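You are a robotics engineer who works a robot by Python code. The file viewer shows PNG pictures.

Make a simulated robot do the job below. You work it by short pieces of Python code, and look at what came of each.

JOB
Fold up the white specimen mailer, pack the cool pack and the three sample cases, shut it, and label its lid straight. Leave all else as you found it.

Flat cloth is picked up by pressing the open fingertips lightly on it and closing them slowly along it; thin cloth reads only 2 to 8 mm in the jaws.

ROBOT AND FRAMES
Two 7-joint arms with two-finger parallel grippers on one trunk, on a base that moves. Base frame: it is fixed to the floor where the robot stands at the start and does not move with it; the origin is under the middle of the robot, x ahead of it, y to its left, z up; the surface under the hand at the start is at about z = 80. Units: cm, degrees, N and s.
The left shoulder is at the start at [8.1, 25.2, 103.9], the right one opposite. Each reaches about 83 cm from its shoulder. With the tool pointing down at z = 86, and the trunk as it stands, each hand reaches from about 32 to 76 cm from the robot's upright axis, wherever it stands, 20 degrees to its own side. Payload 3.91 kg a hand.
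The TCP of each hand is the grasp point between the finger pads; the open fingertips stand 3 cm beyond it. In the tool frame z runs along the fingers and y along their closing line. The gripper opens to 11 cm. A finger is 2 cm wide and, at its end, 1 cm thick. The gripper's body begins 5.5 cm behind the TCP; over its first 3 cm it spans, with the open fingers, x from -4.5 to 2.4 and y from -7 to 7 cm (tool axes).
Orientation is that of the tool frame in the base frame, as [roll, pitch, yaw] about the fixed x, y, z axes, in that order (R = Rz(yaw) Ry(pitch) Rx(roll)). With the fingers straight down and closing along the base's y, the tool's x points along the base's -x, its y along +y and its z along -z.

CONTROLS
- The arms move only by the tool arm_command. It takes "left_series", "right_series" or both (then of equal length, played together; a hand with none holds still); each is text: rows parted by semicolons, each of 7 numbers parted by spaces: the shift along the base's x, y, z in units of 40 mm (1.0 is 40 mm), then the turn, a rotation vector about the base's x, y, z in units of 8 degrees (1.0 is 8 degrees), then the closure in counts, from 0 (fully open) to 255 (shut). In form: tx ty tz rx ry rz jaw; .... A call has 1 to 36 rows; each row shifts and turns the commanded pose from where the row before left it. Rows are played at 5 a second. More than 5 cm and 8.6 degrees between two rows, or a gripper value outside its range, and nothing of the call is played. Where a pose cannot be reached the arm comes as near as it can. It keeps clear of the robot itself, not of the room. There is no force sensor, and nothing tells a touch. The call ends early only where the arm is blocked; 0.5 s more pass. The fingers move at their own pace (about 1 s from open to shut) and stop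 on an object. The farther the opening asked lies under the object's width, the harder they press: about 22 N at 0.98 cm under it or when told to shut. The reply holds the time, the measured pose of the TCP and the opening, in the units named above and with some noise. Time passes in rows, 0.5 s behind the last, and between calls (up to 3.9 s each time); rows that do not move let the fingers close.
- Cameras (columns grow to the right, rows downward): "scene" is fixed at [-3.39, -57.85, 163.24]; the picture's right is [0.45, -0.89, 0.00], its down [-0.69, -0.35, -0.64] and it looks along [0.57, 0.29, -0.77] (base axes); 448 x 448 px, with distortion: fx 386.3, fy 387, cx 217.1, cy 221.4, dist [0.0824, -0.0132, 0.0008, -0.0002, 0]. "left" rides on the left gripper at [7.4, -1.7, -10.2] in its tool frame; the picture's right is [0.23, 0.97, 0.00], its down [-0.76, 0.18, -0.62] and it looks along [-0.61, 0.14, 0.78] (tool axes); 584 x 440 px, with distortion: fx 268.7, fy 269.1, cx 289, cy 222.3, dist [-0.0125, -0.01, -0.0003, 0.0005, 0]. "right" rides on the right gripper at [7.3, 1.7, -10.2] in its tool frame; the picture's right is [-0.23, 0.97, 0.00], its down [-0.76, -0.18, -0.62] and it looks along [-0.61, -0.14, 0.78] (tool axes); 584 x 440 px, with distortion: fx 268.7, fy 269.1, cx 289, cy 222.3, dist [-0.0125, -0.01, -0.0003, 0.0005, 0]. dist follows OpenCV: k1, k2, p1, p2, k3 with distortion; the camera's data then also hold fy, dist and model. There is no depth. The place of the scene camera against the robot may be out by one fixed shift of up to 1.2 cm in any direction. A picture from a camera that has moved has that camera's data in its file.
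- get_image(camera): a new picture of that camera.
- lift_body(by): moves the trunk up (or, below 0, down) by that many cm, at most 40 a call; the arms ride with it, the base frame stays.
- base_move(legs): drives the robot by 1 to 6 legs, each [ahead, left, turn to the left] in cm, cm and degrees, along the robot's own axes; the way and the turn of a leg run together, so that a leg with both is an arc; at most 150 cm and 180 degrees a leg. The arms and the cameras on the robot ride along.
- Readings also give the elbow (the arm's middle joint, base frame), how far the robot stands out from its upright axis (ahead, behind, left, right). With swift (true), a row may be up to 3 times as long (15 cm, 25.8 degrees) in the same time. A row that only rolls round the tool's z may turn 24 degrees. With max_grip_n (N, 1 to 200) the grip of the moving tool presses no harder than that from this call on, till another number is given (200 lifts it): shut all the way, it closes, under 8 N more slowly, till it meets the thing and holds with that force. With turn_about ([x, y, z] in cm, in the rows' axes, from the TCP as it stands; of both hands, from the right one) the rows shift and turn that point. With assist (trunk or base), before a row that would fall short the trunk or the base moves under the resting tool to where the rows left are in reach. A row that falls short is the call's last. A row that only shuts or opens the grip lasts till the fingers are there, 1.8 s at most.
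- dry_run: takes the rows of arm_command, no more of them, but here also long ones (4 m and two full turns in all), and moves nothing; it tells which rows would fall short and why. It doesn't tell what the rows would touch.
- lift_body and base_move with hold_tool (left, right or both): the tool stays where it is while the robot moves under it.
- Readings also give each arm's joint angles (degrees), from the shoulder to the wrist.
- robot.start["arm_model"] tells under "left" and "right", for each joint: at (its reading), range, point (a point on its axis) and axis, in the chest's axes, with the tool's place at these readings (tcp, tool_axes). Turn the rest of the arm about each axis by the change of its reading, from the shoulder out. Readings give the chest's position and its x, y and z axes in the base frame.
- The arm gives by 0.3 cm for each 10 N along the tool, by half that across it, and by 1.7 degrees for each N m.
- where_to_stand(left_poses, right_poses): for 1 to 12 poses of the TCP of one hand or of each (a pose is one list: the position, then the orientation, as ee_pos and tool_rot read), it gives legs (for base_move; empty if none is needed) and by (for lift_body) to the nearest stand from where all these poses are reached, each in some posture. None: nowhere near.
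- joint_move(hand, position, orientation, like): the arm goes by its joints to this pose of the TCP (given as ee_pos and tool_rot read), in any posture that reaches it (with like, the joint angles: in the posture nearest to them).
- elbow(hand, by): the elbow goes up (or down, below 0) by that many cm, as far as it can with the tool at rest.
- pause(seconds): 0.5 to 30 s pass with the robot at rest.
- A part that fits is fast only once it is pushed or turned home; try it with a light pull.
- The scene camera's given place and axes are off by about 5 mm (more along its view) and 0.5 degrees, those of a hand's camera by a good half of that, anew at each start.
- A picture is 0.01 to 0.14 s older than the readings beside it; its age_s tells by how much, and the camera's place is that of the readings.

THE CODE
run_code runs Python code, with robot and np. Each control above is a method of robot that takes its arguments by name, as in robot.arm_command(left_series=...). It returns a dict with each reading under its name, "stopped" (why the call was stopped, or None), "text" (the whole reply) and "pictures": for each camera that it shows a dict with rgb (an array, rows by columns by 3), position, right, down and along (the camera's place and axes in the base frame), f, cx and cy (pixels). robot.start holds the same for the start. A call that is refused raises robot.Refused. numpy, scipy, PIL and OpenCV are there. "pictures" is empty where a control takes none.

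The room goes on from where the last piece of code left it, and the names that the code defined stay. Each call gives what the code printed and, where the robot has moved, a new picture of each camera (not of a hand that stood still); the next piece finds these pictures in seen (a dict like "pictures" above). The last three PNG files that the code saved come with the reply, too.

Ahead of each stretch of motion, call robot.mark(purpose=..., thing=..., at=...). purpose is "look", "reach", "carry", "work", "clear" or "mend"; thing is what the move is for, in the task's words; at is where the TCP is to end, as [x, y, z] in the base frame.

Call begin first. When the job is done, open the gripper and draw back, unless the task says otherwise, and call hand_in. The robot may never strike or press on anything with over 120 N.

Request:
begin()

```text
The code runs in /workdir/runs/start0.
time: 0.0
left_ee_pos: [43.17, 2.13, 99.62]
left_tool_rot: [-179.9, 0.0, -180.0]
left_finger_gap: 11.02
left_joint angles: [129.0, 14.8, -70.2, 103.1, -79.6, 109.3, -89.0]
left_elbow: [40.61, 31.19, 108.01]
right_ee_pos: [37.13, -38.57, 96.28]
right_tool_rot: [-179.8, 0.2, 180.0]
right_finger_gap: 10.98
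right_joint angles: [92.6, 77.6, -32.6, 127.3, 101.6, -115.2, 49.0]
right_elbow: [16.77, -57.19, 101.63]
trunk travel left (down, up): [-30.0, 21.4]
robot x, y, heading: [0.14, 0.06, 0.1]
stands out: [49.1, 31.6, 37.3, 64.8]
chest position: [6.34, 0.03, 104.93]
chest axes: [[0.8328, 0.0, -0.5536], [0.0, 1.0, 0.0], [0.5536, 0.0, 0.8328]]
at 0 s; pictures: scene, right, left
```

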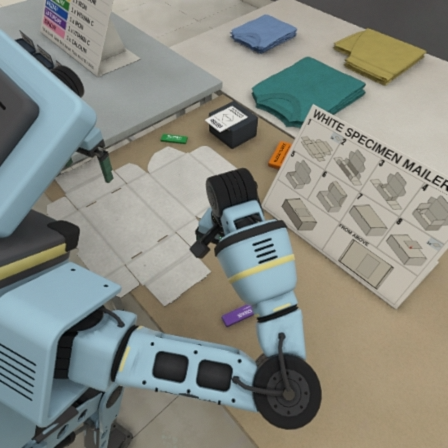

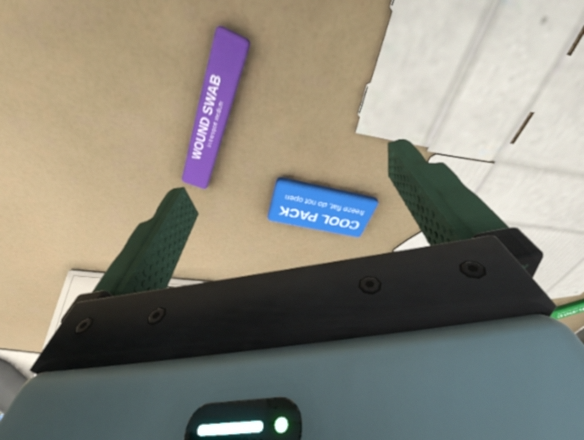

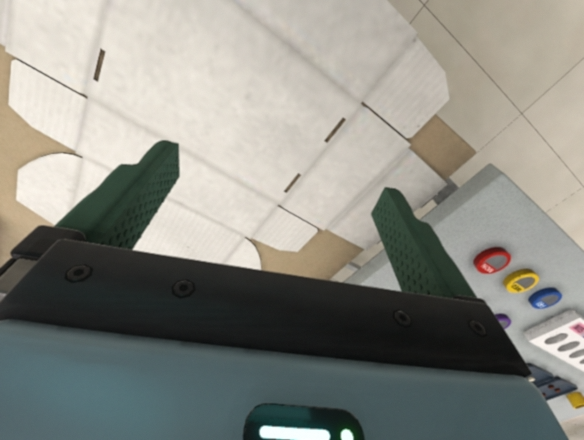

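```python
import cv2, json
from PIL import Image
print(robot.start.keys())
for k,v in robot.start.items():
    if k not in('pictures','text'): print(k, v)
P=robot.start['pictures']
for c,p in P.items():
    print(c,{k:v for k,v in p.items() if k!='rgb'})
def save(img,name,s=2,box=None):
    im=Image.fromarray(img)
    if box: im=im.crop(box)
    im=im.resize((int(im.width*s),int(im.height*s)),Image.LANCZOS); im.save(name)
save(P['scene']['rgb'],'a.png',3)
save(P['scene']['rgb'],'b.png',6,(250,90,448,320))
```

```text
dict_keys(['stopped', 'text', 'time', 'left_ee_pos', 'left_tool_rot', 'left_finger_gap', 'left_joint angles', 'left_elbow', 'right_ee_pos', 'right_tool_rot', 'right_finger_gap', 'right_joint angles', 'right_elbow', 'trunk travel left (down, up)', 'robot x, y, heading', 'stands out', 'chest position', 'chest axes', 'pictures', 'arm_model'])
stopped None
time 0.0
left_ee_pos [43.17, 2.13, 99.62]
left_tool_rot [-179.9, 0.0, -180.0]
left_finger_gap 11.02
left_joint angles [129.0, 14.8, -70.2, 103.1, -79.6, 109.3, -89.0]
left_elbow [40.61, 31.19, 108.01]
right_ee_pos [37.13, -38.57, 96.28]
right_tool_rot [-179.8, 0.2, 180.0]
right_finger_gap 10.98
right_joint angles [92.6, 77.6, -32.6, 127.3, 101.6, -115.2, 49.0]
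right_elbow [16.77, -57.19, 101.63]
trunk travel left (down, up) [-30.0, 21.4]
robot x, y, heading [0.14, 0.06, 0.1]
stands out [49.1, 31.6, 37.3, 64.8]
chest position [6.34, 0.03, 104.93]
chest axes [[0.8328, 0.0, -0.5536], [0.0, 1.0, 0.0], [0.5536, 0.0, 0.8328]]
arm_model {'left': {'at': [129.01, 14.79, -70.16, 103.11, -79.6, 109.3, -88.97], 'range': [[-66.0, 170.0], [-23.0, 147.0], [-147.0, 147.0], [2.0, 144.0], [-164.0, 164.0], [-115.0, 115.0], [-172.0, 172.0]], 'point': [[2.0, 18.2, 0.0], [2.0, 25.2, 0.0], [9.5, 27.75, 6.08], [26.92, 30.97, 21.5], [27.17, 21.82, 26.17], [23.06, 2.11, 31.73], [26.1, 2.11, 27.15]], 'axis': [[0.0, -1.0, 0.0], [-0.6294, 0.0, 0.7771], [-0.7513, -0.2553, -0.6086], [0.6594, -0.3281, -0.6764], [0.1967, 0.9437, -0.266], [0.8327, -0.0176, 0.5534], [-0.5535, 0.0, 0.8328]], 'slides': [False, False, False, False, False, False, False], 'tcp': [33.57, 2.11, 15.91], 'tool_axes': [[-0.8328, -0.0004, -0.5535], [-0.0004, 1.0, -0.0002], [0.5535, 0.0, -0.8328]]}, 'right': {'at': [92.62, 77.58, -32.61, 127.33, 101.63, -115.17, 49.03], 'range': [[-66.0, 170.0], [-23.0, 147.0], [-147.0, 147.0], [2.0, 144.0], [-164.0, 164.0], [-115.0, 115.0], [-172.0, 172.0]], 'point': [[2.0, -18.2, 0.0], [2.0, -25.2, 0.0], [4.14, -34.95, 0.1], [10.61, -57.35, 2.92], [14.54, -52.75, 11.23], [19.91, -38.45, 25.48], [22.97, -38.46, 20.91]], 'axis': [[0.0, -1.0, 0.0], [0.0457, 0.0, -0.999], [0.2148, -0.9766, 0.0098], [-0.8465, -0.1811, 0.5007], [0.2571, 0.6844, 0.6823], [0.6274, -0.6552, 0.4208], [0.5559, -0.0015, -0.8312]], 'slides': [False, False, False, False, False, False, False], 'tcp': [30.47, -38.48, 9.69], 'tool_axes': [[-0.8312, -0.0006, -0.5559], [0.0004, 1.0, -0.0016], [0.5559, -0.0015, -0.8312]]}}
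scene {'position': array([ -3.39, -57.85, 163.24]), 'right': array([ 0.4539, -0.891 ,  0.    ]), 'down': array([-0.6883, -0.3506, -0.6351]), 'along': array([ 0.5659,  0.2883, -0.7724]), 'f': 386.3, 'cx': 217.1, 'cy': 221.4, 'fy': 387.0, 'dist': array([ 0.0824, -0.0132,  0.0008, -0.0002,  0.    ]), 'model': 'radial', 'age_s': 0.064}
right {'position': array([ 29.63, -36.73, 106.4 ]), 'right': array([ 2.269e-01,  9.740e-01, -3.000e-04]), 'down': array([ 0.7599, -0.1768,  0.6256]), 'along': array([ 0.6093, -0.1421, -0.7801]), 'f': 268.7, 'cx': 289.0, 'cy': 222.3, 'fy': 269.1, 'dist': array([-0.0125, -0.01  , -0.0003,  0.0005,  0.    ]), 'model': 'radial', 'age_s': 0.081}
left {'position': array([ 35.8 ,   0.4 , 109.75]), 'right': array([-2.263e-01,  9.740e-01, -4.000e-04]), 'down': array([0.7614, 0.1771, 0.6237]), 'along': array([ 0.6076,  0.1409, -0.7817]), 'f': 268.7, 'cx': 289.0, 'cy': 222.3, 'fy': 269.1, 'dist': array([-0.0125, -0.01  , -0.0003,  0.0005,  0.    ]), 'model': 'radial', 'age_s': 0.09}
at 0 s; pictures: a.png, b.png
```

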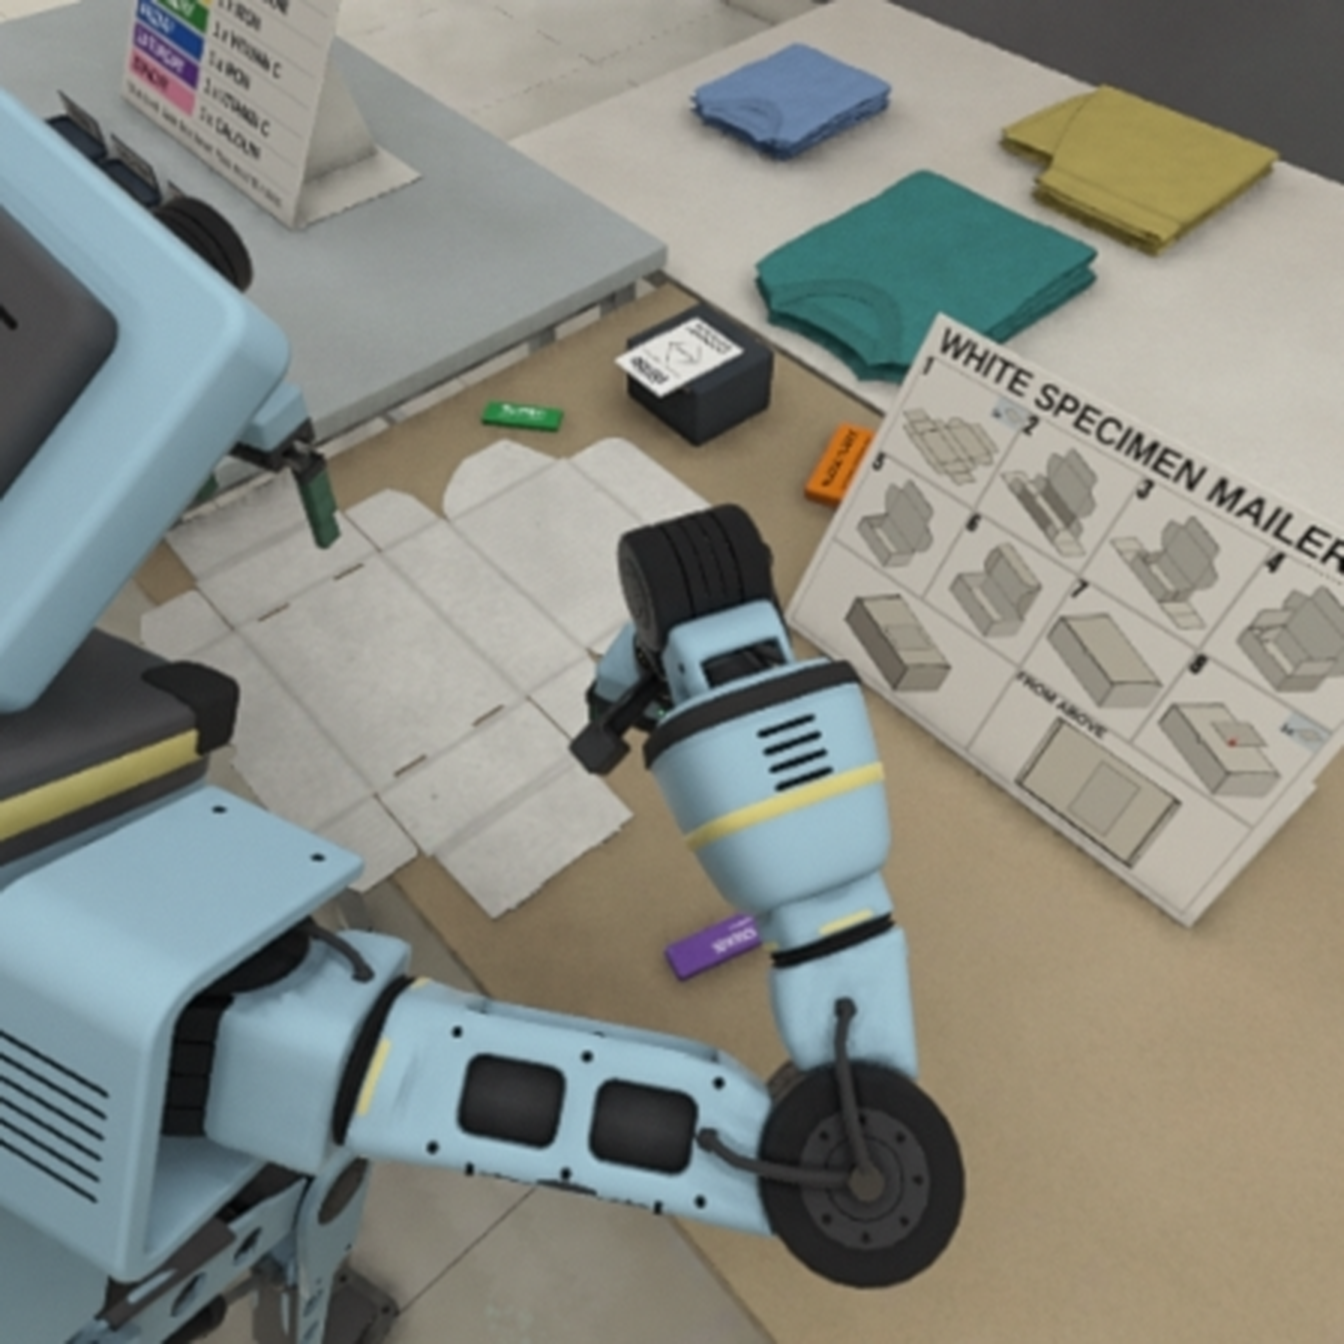

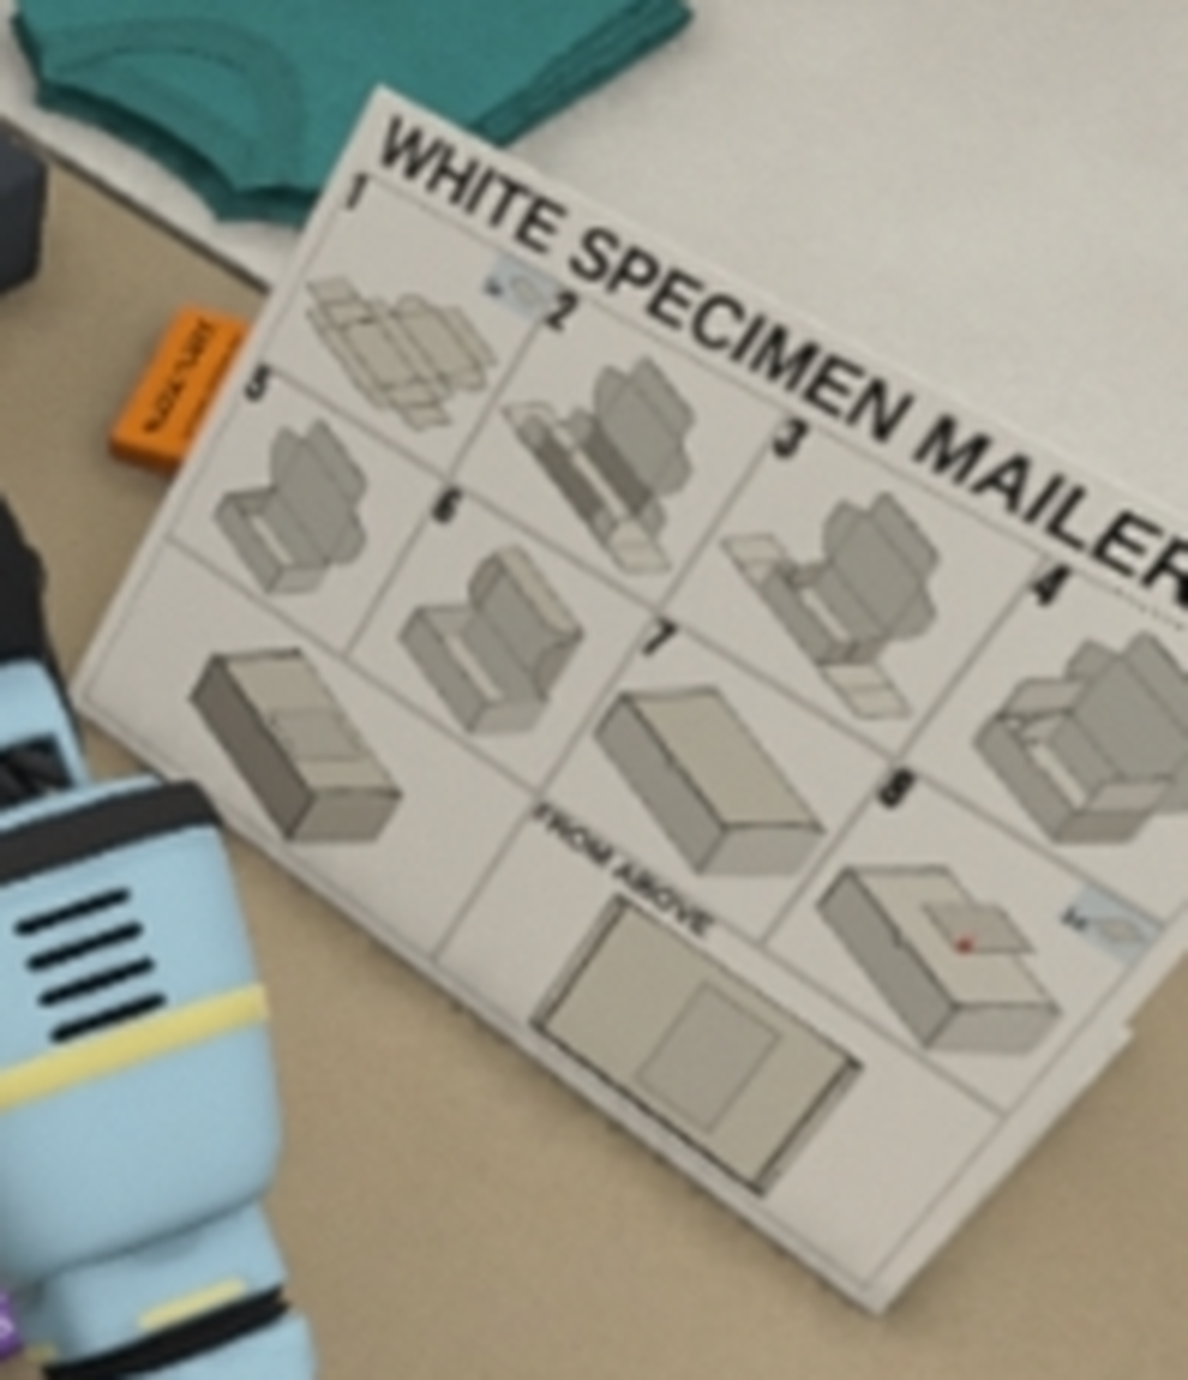

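```python
def proj(p,X):
    X=np.atleast_2d(np.array(X,float))-p['position']
    x=X@p['right']; y=X@p['down']; z=X@p['along']
    a=x/z;b=y/z; k1,k2,p1,p2,k3=p['dist']; r2=a*a+b*b
    d=1+k1*r2+k2*r2*r2+k3*r2**3
    ad=a*d+2*p1*a*b+p2*(r2+2*a*a); bd=b*d+p1*(r2+2*b*b)+2*p2*a*b
    u=p['f']*ad+p['cx']; v=p['fy']*bd+p['cy']
    bad=(z<=0.1)|(r2>3)
    u[bad]=-1e4; v[bad]=-1e4
    return np.stack([u,v],1)
def ray(p,u,v):
    K=np.array([[p['f'],0,p['cx']],[0,p['fy'],p['cy']],[0,0,1]])
    a,b=cv2.undistortPoints(np.array([[[u,v]]],float),K,np.array(p['dist'],float))[0,0]
    d=a*p['right']+b*p['down']+p['along']; return d/np.linalg.norm(d)
def onz(p,u,v,z=80):
    d=ray(p,u,v); return p['position']+d*(z-p['position'][2])/d[2]
def tri(obs):
    A=np.zeros((3,3));b=np.zeros(3)
    for p,u,v in obs:
        d=ray(p,u,v);M=np.eye(3)-np.outer(d,d);A+=M;b+=M@p['position']
    X=np.linalg.solve(A,b)
    return X,[float(np.linalg.norm(np.cross(ray(p,u,v),X-p['position']))) for p,u,v in obs]
def ortho(p,z=80,xr=(15,90),yr=(-55,40),s=12,grid=5,name=None):
    H=int((xr[1]-xr[0])*s);W=int((yr[1]-yr[0])*s)
    xs=xr[1]-(np.arange(H)+.5)/s; ys=yr[1]-(np.arange(W)+.5)/s
    XX,YY=np.meshgrid(xs,ys,indexing='ij')
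    uv=proj(p,np.stack([XX.ravel(),YY.ravel(),np.full(XX.size,z)],1)).astype(np.float32)
    im=cv2.remap(p['rgb'],uv[:,0].reshape(H,W),uv[:,1].reshape(H,W),cv2.INTER_CUBIC)
    if grid:
        o=im.copy()
        for x in np.arange(np.ceil(xr[0]/grid)*grid,xr[1],grid):
            r=int((xr[1]-x)*s); cv2.line(o,(0,r),(W,r),(255,0,0),1); cv2.putText(im,'%g'%x,(2,r-2),0,.45,(255,0,0),1);cv2.putText(o,'%g'%x,(2,r-2),0,.45,(255,0,0),1)
        for y in np.arange(np.ceil(yr[0]/grid)*grid,yr[1],grid):
            c=int((yr[1]-y)*s); cv2.line(o,(c,0),(c,H),(255,0,0),1); cv2.putText(im,'%g'%y,(c+2,12),0,.45,(255,0,0),1);cv2.putText(o,'%g'%y,(c+2,12),0,.45,(255,0,0),1)
        im=cv2.addWeighted(im,.75,o,.25,0)
    if name: Image.fromarray(im).save(name)
    return im
def avg(cam,n=4):
    ps=[robot.get_image(camera=cam)['pictures'][cam] for i in range(n)]
    p=dict(ps[-1]); p['rgb']=np.mean([q['rgb'] for q in ps],0).round().astype(np.uint8)
    for k in('position','right','down','along'): p[k]=np.mean([q[k] for q in ps],0)
    return p
S0=avg('scene',8);L0=avg('left');R0=avg('right')
ortho(S0,name='a.png');ortho(L0,name='b.png');ortho(R0,name='c.png');
print(robot.get_image(camera='scene')['text'])
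```

```text
taken
at 0 s; pictures: a.png, b.png, c.png
```

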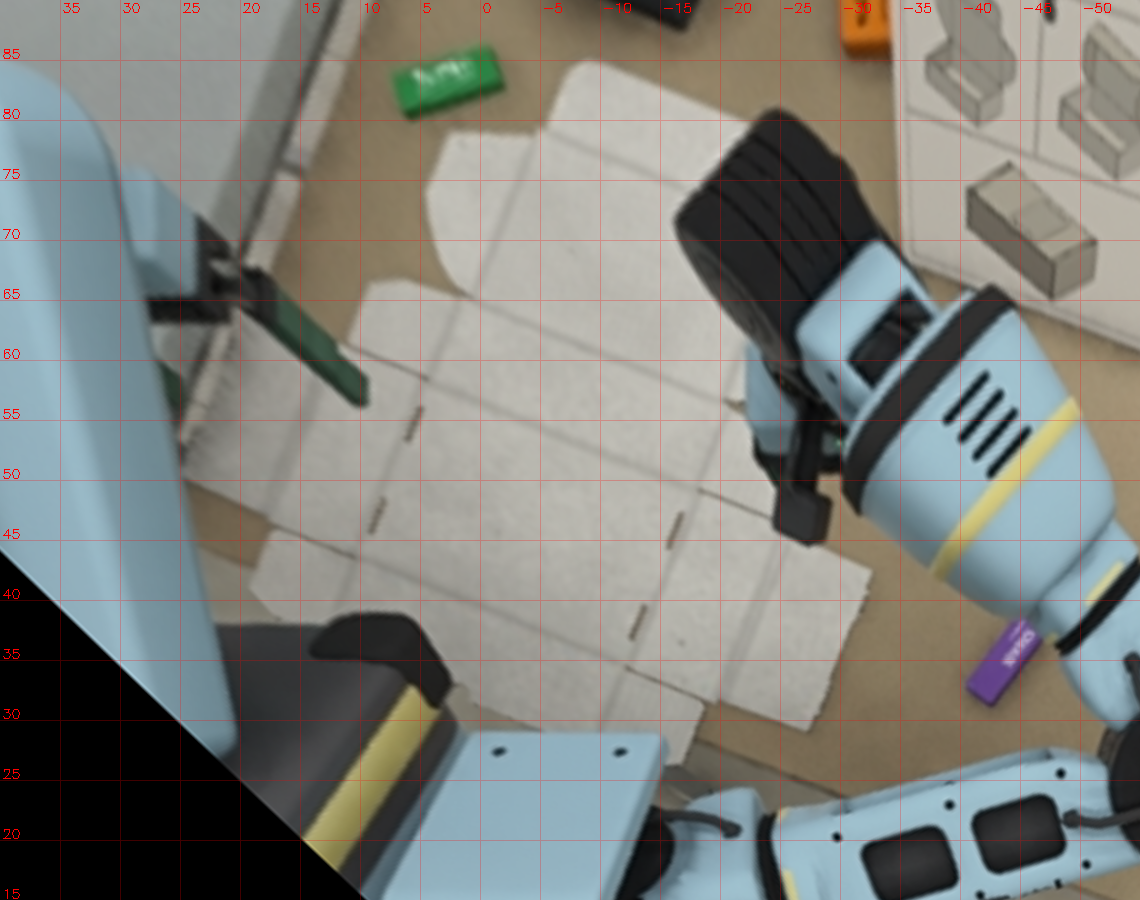

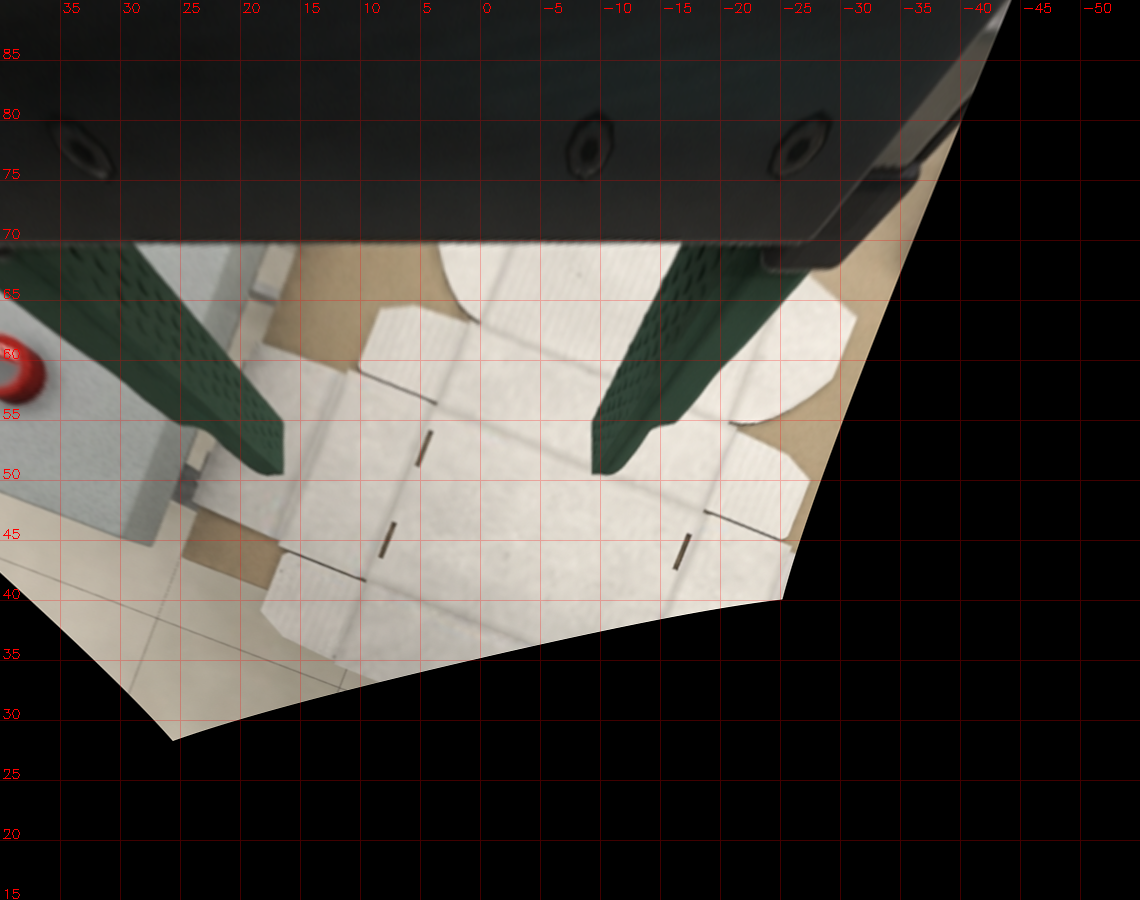

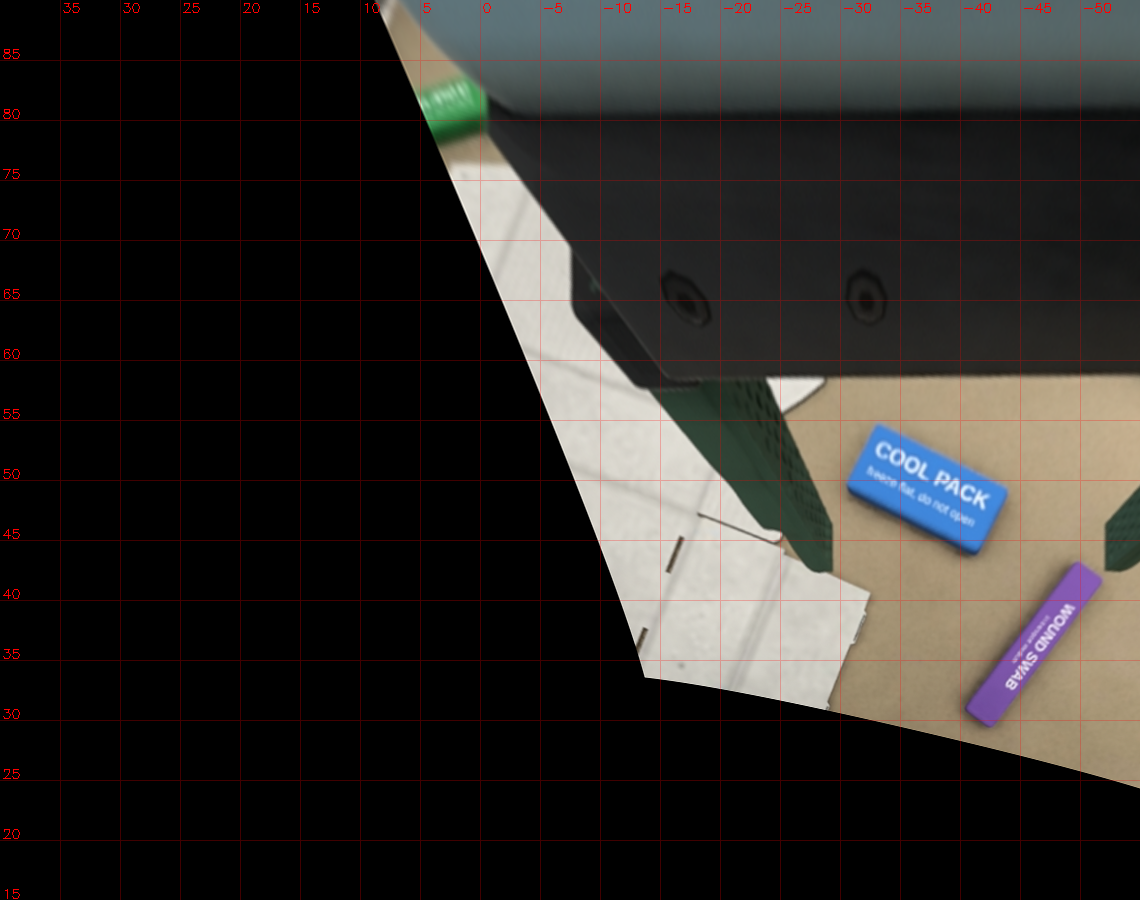

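```python
save(L0['rgb'],'a.png',2.5,(0,0,500,300));save(R0['rgb'],'b.png',4,(300,0,584,330));save(S0['rgb'],'c.png',6,(30,90,290,320))
```

```text
at 0 s; pictures: a.png, b.png, c.png
```

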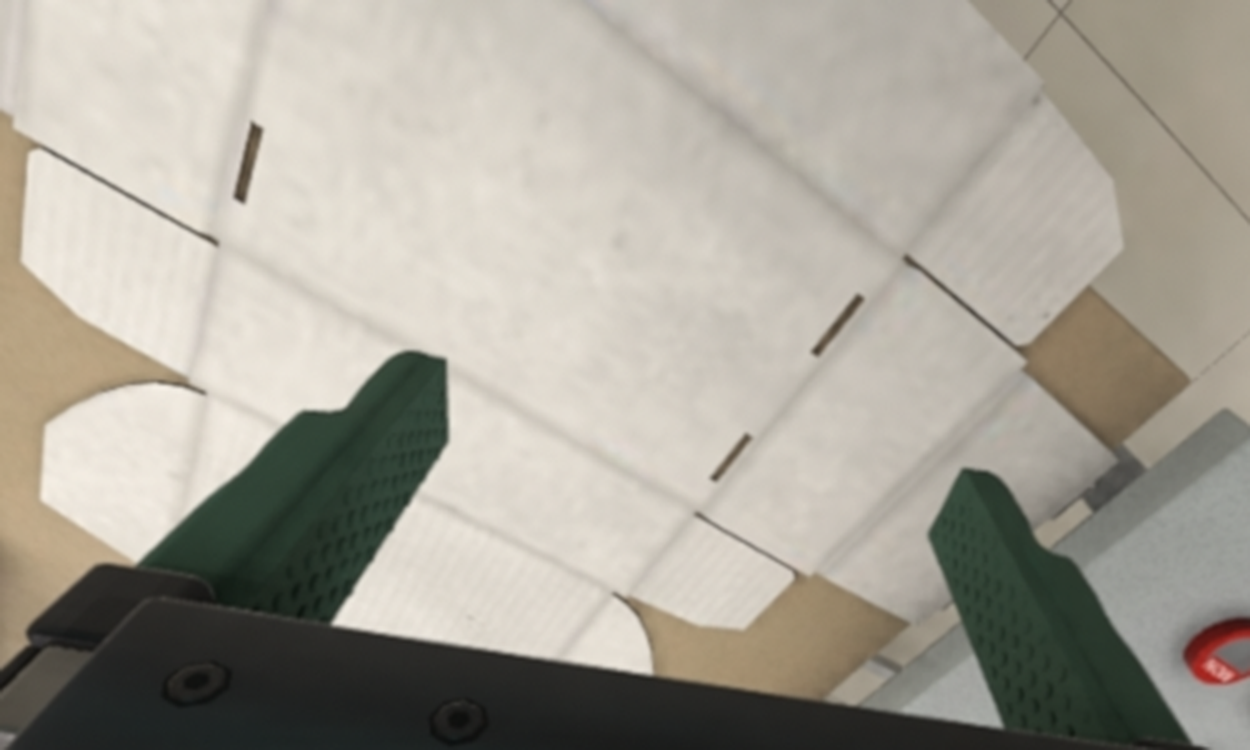

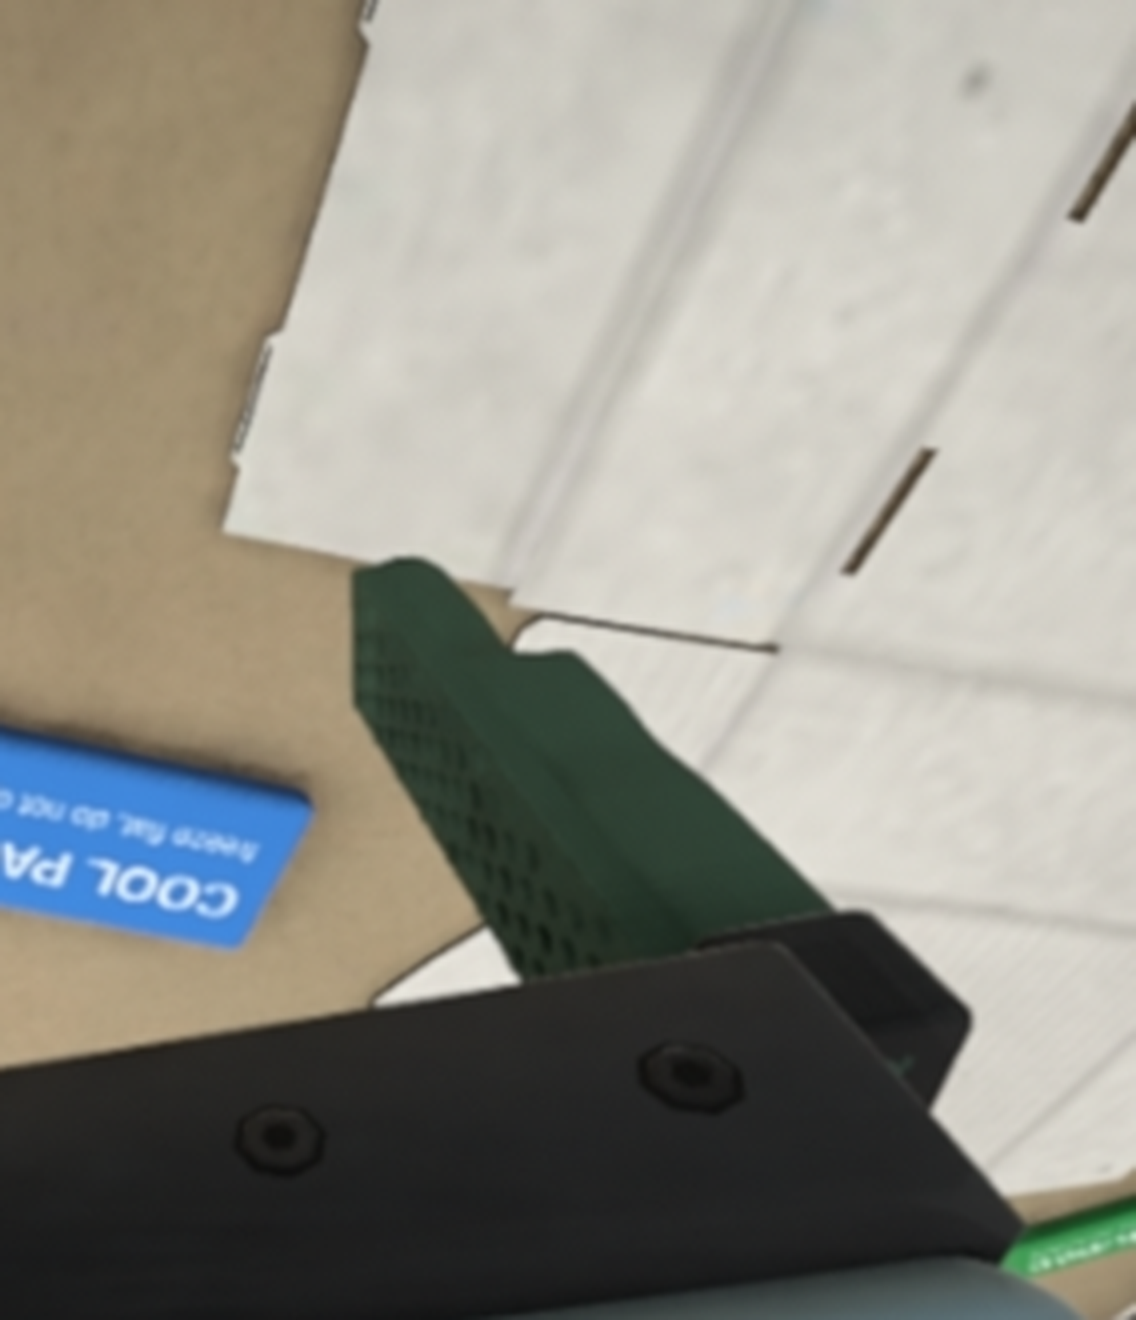

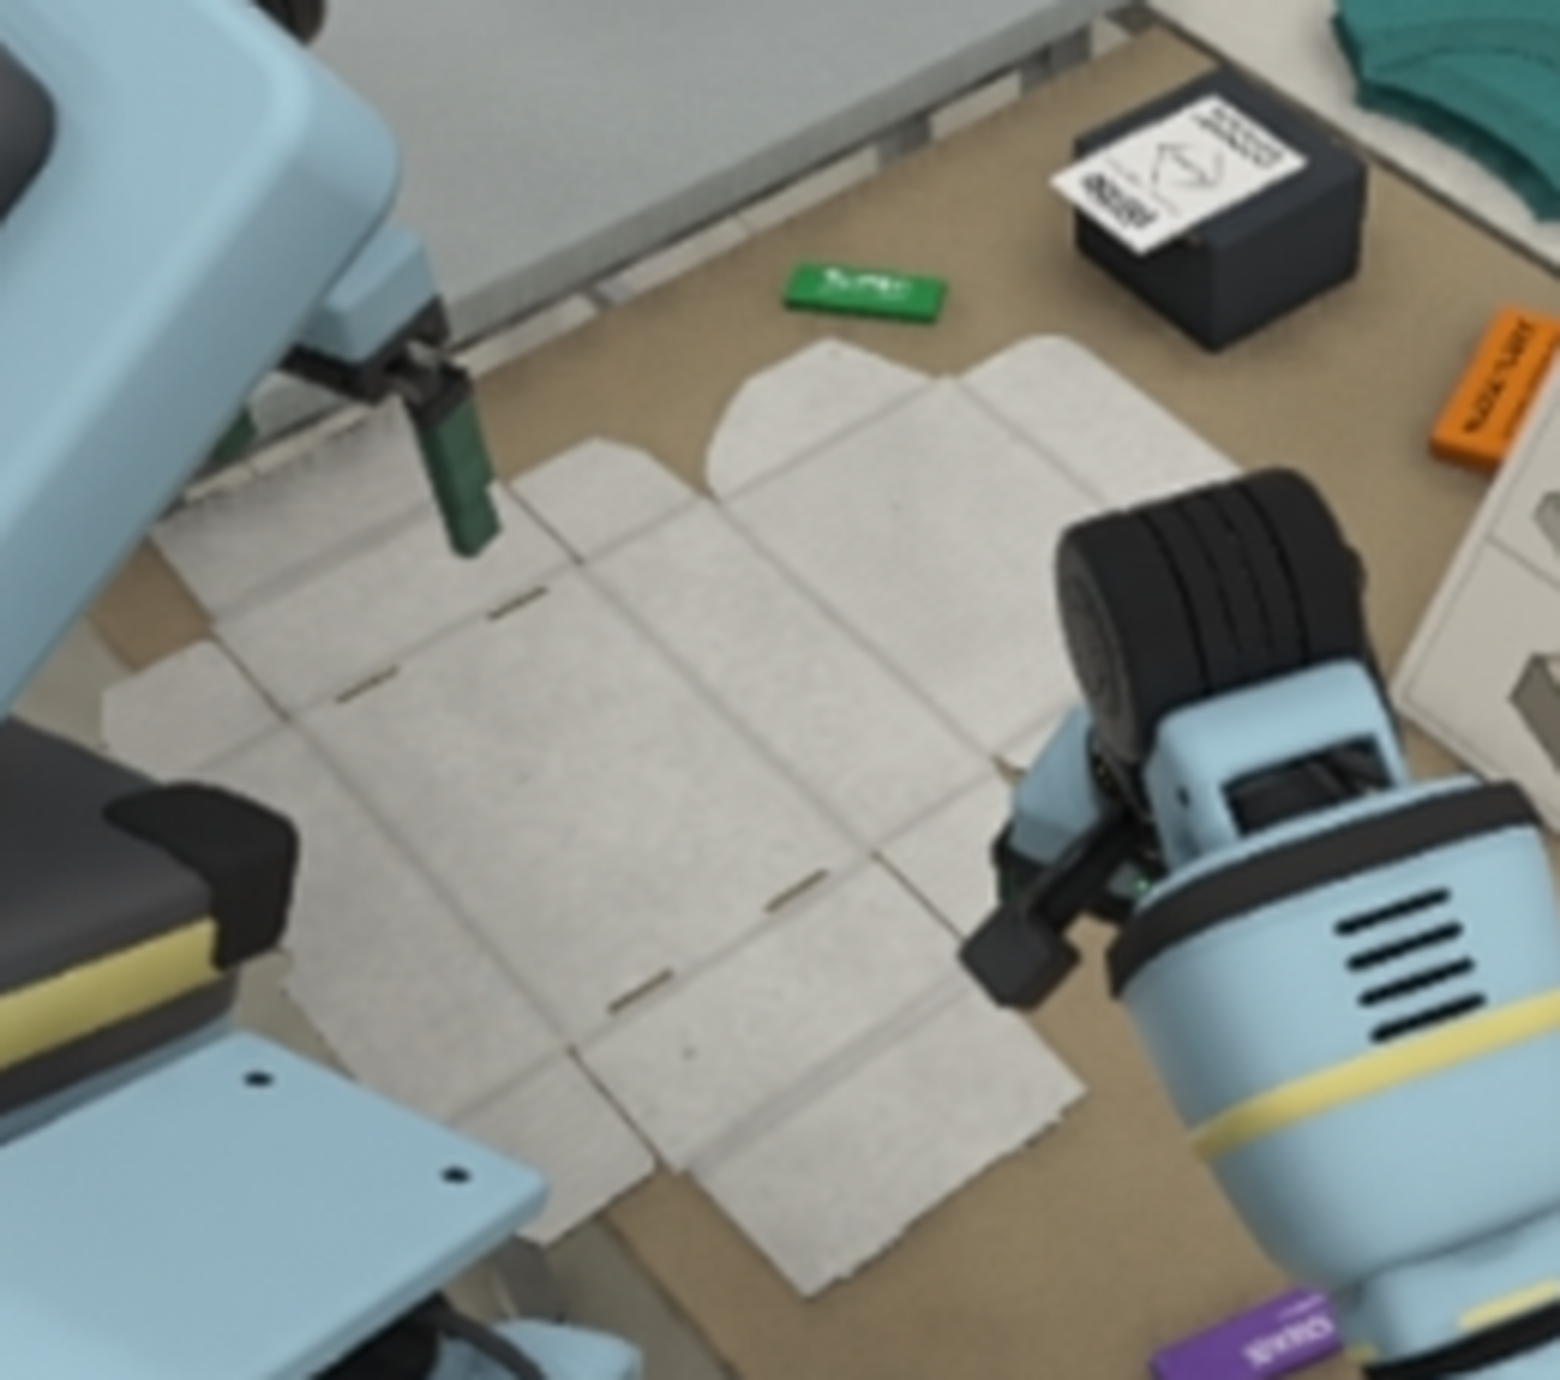

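```python
np.set_printoptions(precision=2,suppress=True,linewidth=160)
def L(x,y): return (L0,(x+.5)/2.5-.5,(y+.5)/2.5-.5)
def R(x,y): return (R0,300+(x+.5)/4-.5,(y+.5)/4-.5)
def S(x,y): return (S0,30+(x+.5)/6-.5,90+(y+.5)/6-.5)
f={'BR':[L(218,243),R(778,650),S(875,853)],'slotBRa':[L(240,201),R(849,574),S(826,873)],'slotBRb':[L(256,125),R(930,450),S(767,910)],
'BL':[L(696,514),S(583,565)],'FL':[L(905,257),S(290,720)],'slFLa':[L(860,296),S(338,702)],'slFLb':[L(816,354),S(398,669)],'slBLb':[L(748,436),S(488,619)],'slBLa':[L(714,480),S(548,590)],
'lidR':[L(206,393),S(998,757)],'lidL':[L(613,594),S(716,500)],'innerR_back':[R(222,530),S(1087,1090)],'slFRb':[R(1076,220),S(671,973)]}
for k,o in f.items():
    X,e=tri(o); print(k,X,np.array(e),[onz(*q,80.2)[:2] for q in o])
    if len(o)==3: print('   hands',tri(o[:2]))
```

```text
BR [ 47.61 -18.5   80.54] [0.4  0.69 1.09] [array([ 47.33, -18.5 ]), array([ 47.05, -18.26]), array([ 49.06, -18.4 ])]
   hands (array([ 47.12, -18.34,  80.34]), [0.14286666432586337, 0.14286666432588044])
slotBRa [ 45.64 -17.22  80.66] [0.37 0.66 1.03] [array([ 45.43, -17.27]), array([ 45.17, -16.93]), array([ 47.09, -17.03])]
   hands (array([ 45.21, -17.08,  80.42]), [0.1507764363993672, 0.15077643639937457])
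slotBRb [ 42.69 -16.09  80.78] [0.35 0.67 1.  ] [array([ 42.51, -16.17]), array([ 42.23, -15.79]), array([ 44.14, -15.79])]
   hands (array([ 42.29, -15.98,  80.45]), [0.16202073983103182, 0.16202073983101686])
BL [57.1   3.63 80.34] [0.77 0.77] [array([56.27,  3.65]), array([58.16,  4.01])]
FL [41.5   8.33 82.85] [0.59 0.59] [array([41.54,  9.49]), array([43.46, 10.14])]
slFLa [43.42  7.28 82.56] [0.63 0.63] [array([43.48,  8.22]), array([45.37,  8.89])]
slFLb [46.44  6.48 82.02] [0.75 0.75] [array([46.37,  7.17]), array([48.34,  7.73])]
slBLb [51.23  4.86 81.52] [0.74 0.74] [array([51.11,  5.2 ]), array([52.98,  5.94])]
slBLa [54.65  4.01 80.62] [0.81 0.81] [array([53.97,  4.12]), array([55.94,  4.52])]
lidR [ 55.5  -20.82  80.34] [0.79 0.79] [array([ 54.67, -20.56]), array([ 56.57, -20.61])]
lidL [63.94  0.11 80.38] [0.82 0.82] [array([62.99,  0.04]), array([65.14,  0.71])]
innerR_back [ 39.02 -33.81  85.09] [0.72 0.72] [array([ 40.48, -32.57]), array([ 42.3 , -32.78])]
slFRb [ 37.22 -15.98  83.22] [0.63 0.63] [array([ 37.59, -13.95]), array([ 39.4 , -13.92])]
at 0 s; pictures: none, as the robot has not moved
```

```python
def fixS(p):
    p=dict(p); p['position']=p['position']+np.array([-1.85,-0.3,0]); return p
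def Rz(d):
    a=np.radians(d);return np.array([[np.cos(a),-np.sin(a),0],[np.sin(a),np.cos(a),0],[0,0,1]])
class Fr:
    def __init__(s,o,yaw): s.o=np.array(o,float); s.yaw=yaw; s.R=Rz(yaw)
    def w(s,q): return np.array(q,float)@s.R.T+s.o
    def l(s,X): return (np.array(X,float)-s.o)@s.R
    def cam(s,p):
        p=dict(p);p['position']=s.l(p['position'])
        for k in('right','down','along'):p[k]=p[k]@s.R
        return p
B=Fr([44.33,-4.45,80],-21.9)
kw=dict(z=0.3,xr=(-22,45),yr=(-35,35),s=18,grid=2)
ortho(B.cam(fixS(S0)),name='a.png',**kw);ortho(B.cam(L0),name='b.png',**kw);ortho(B.cam(R0),name='c.png',**kw);
```

```text
at 0 s; pictures: a.png, b.png, c.png
```

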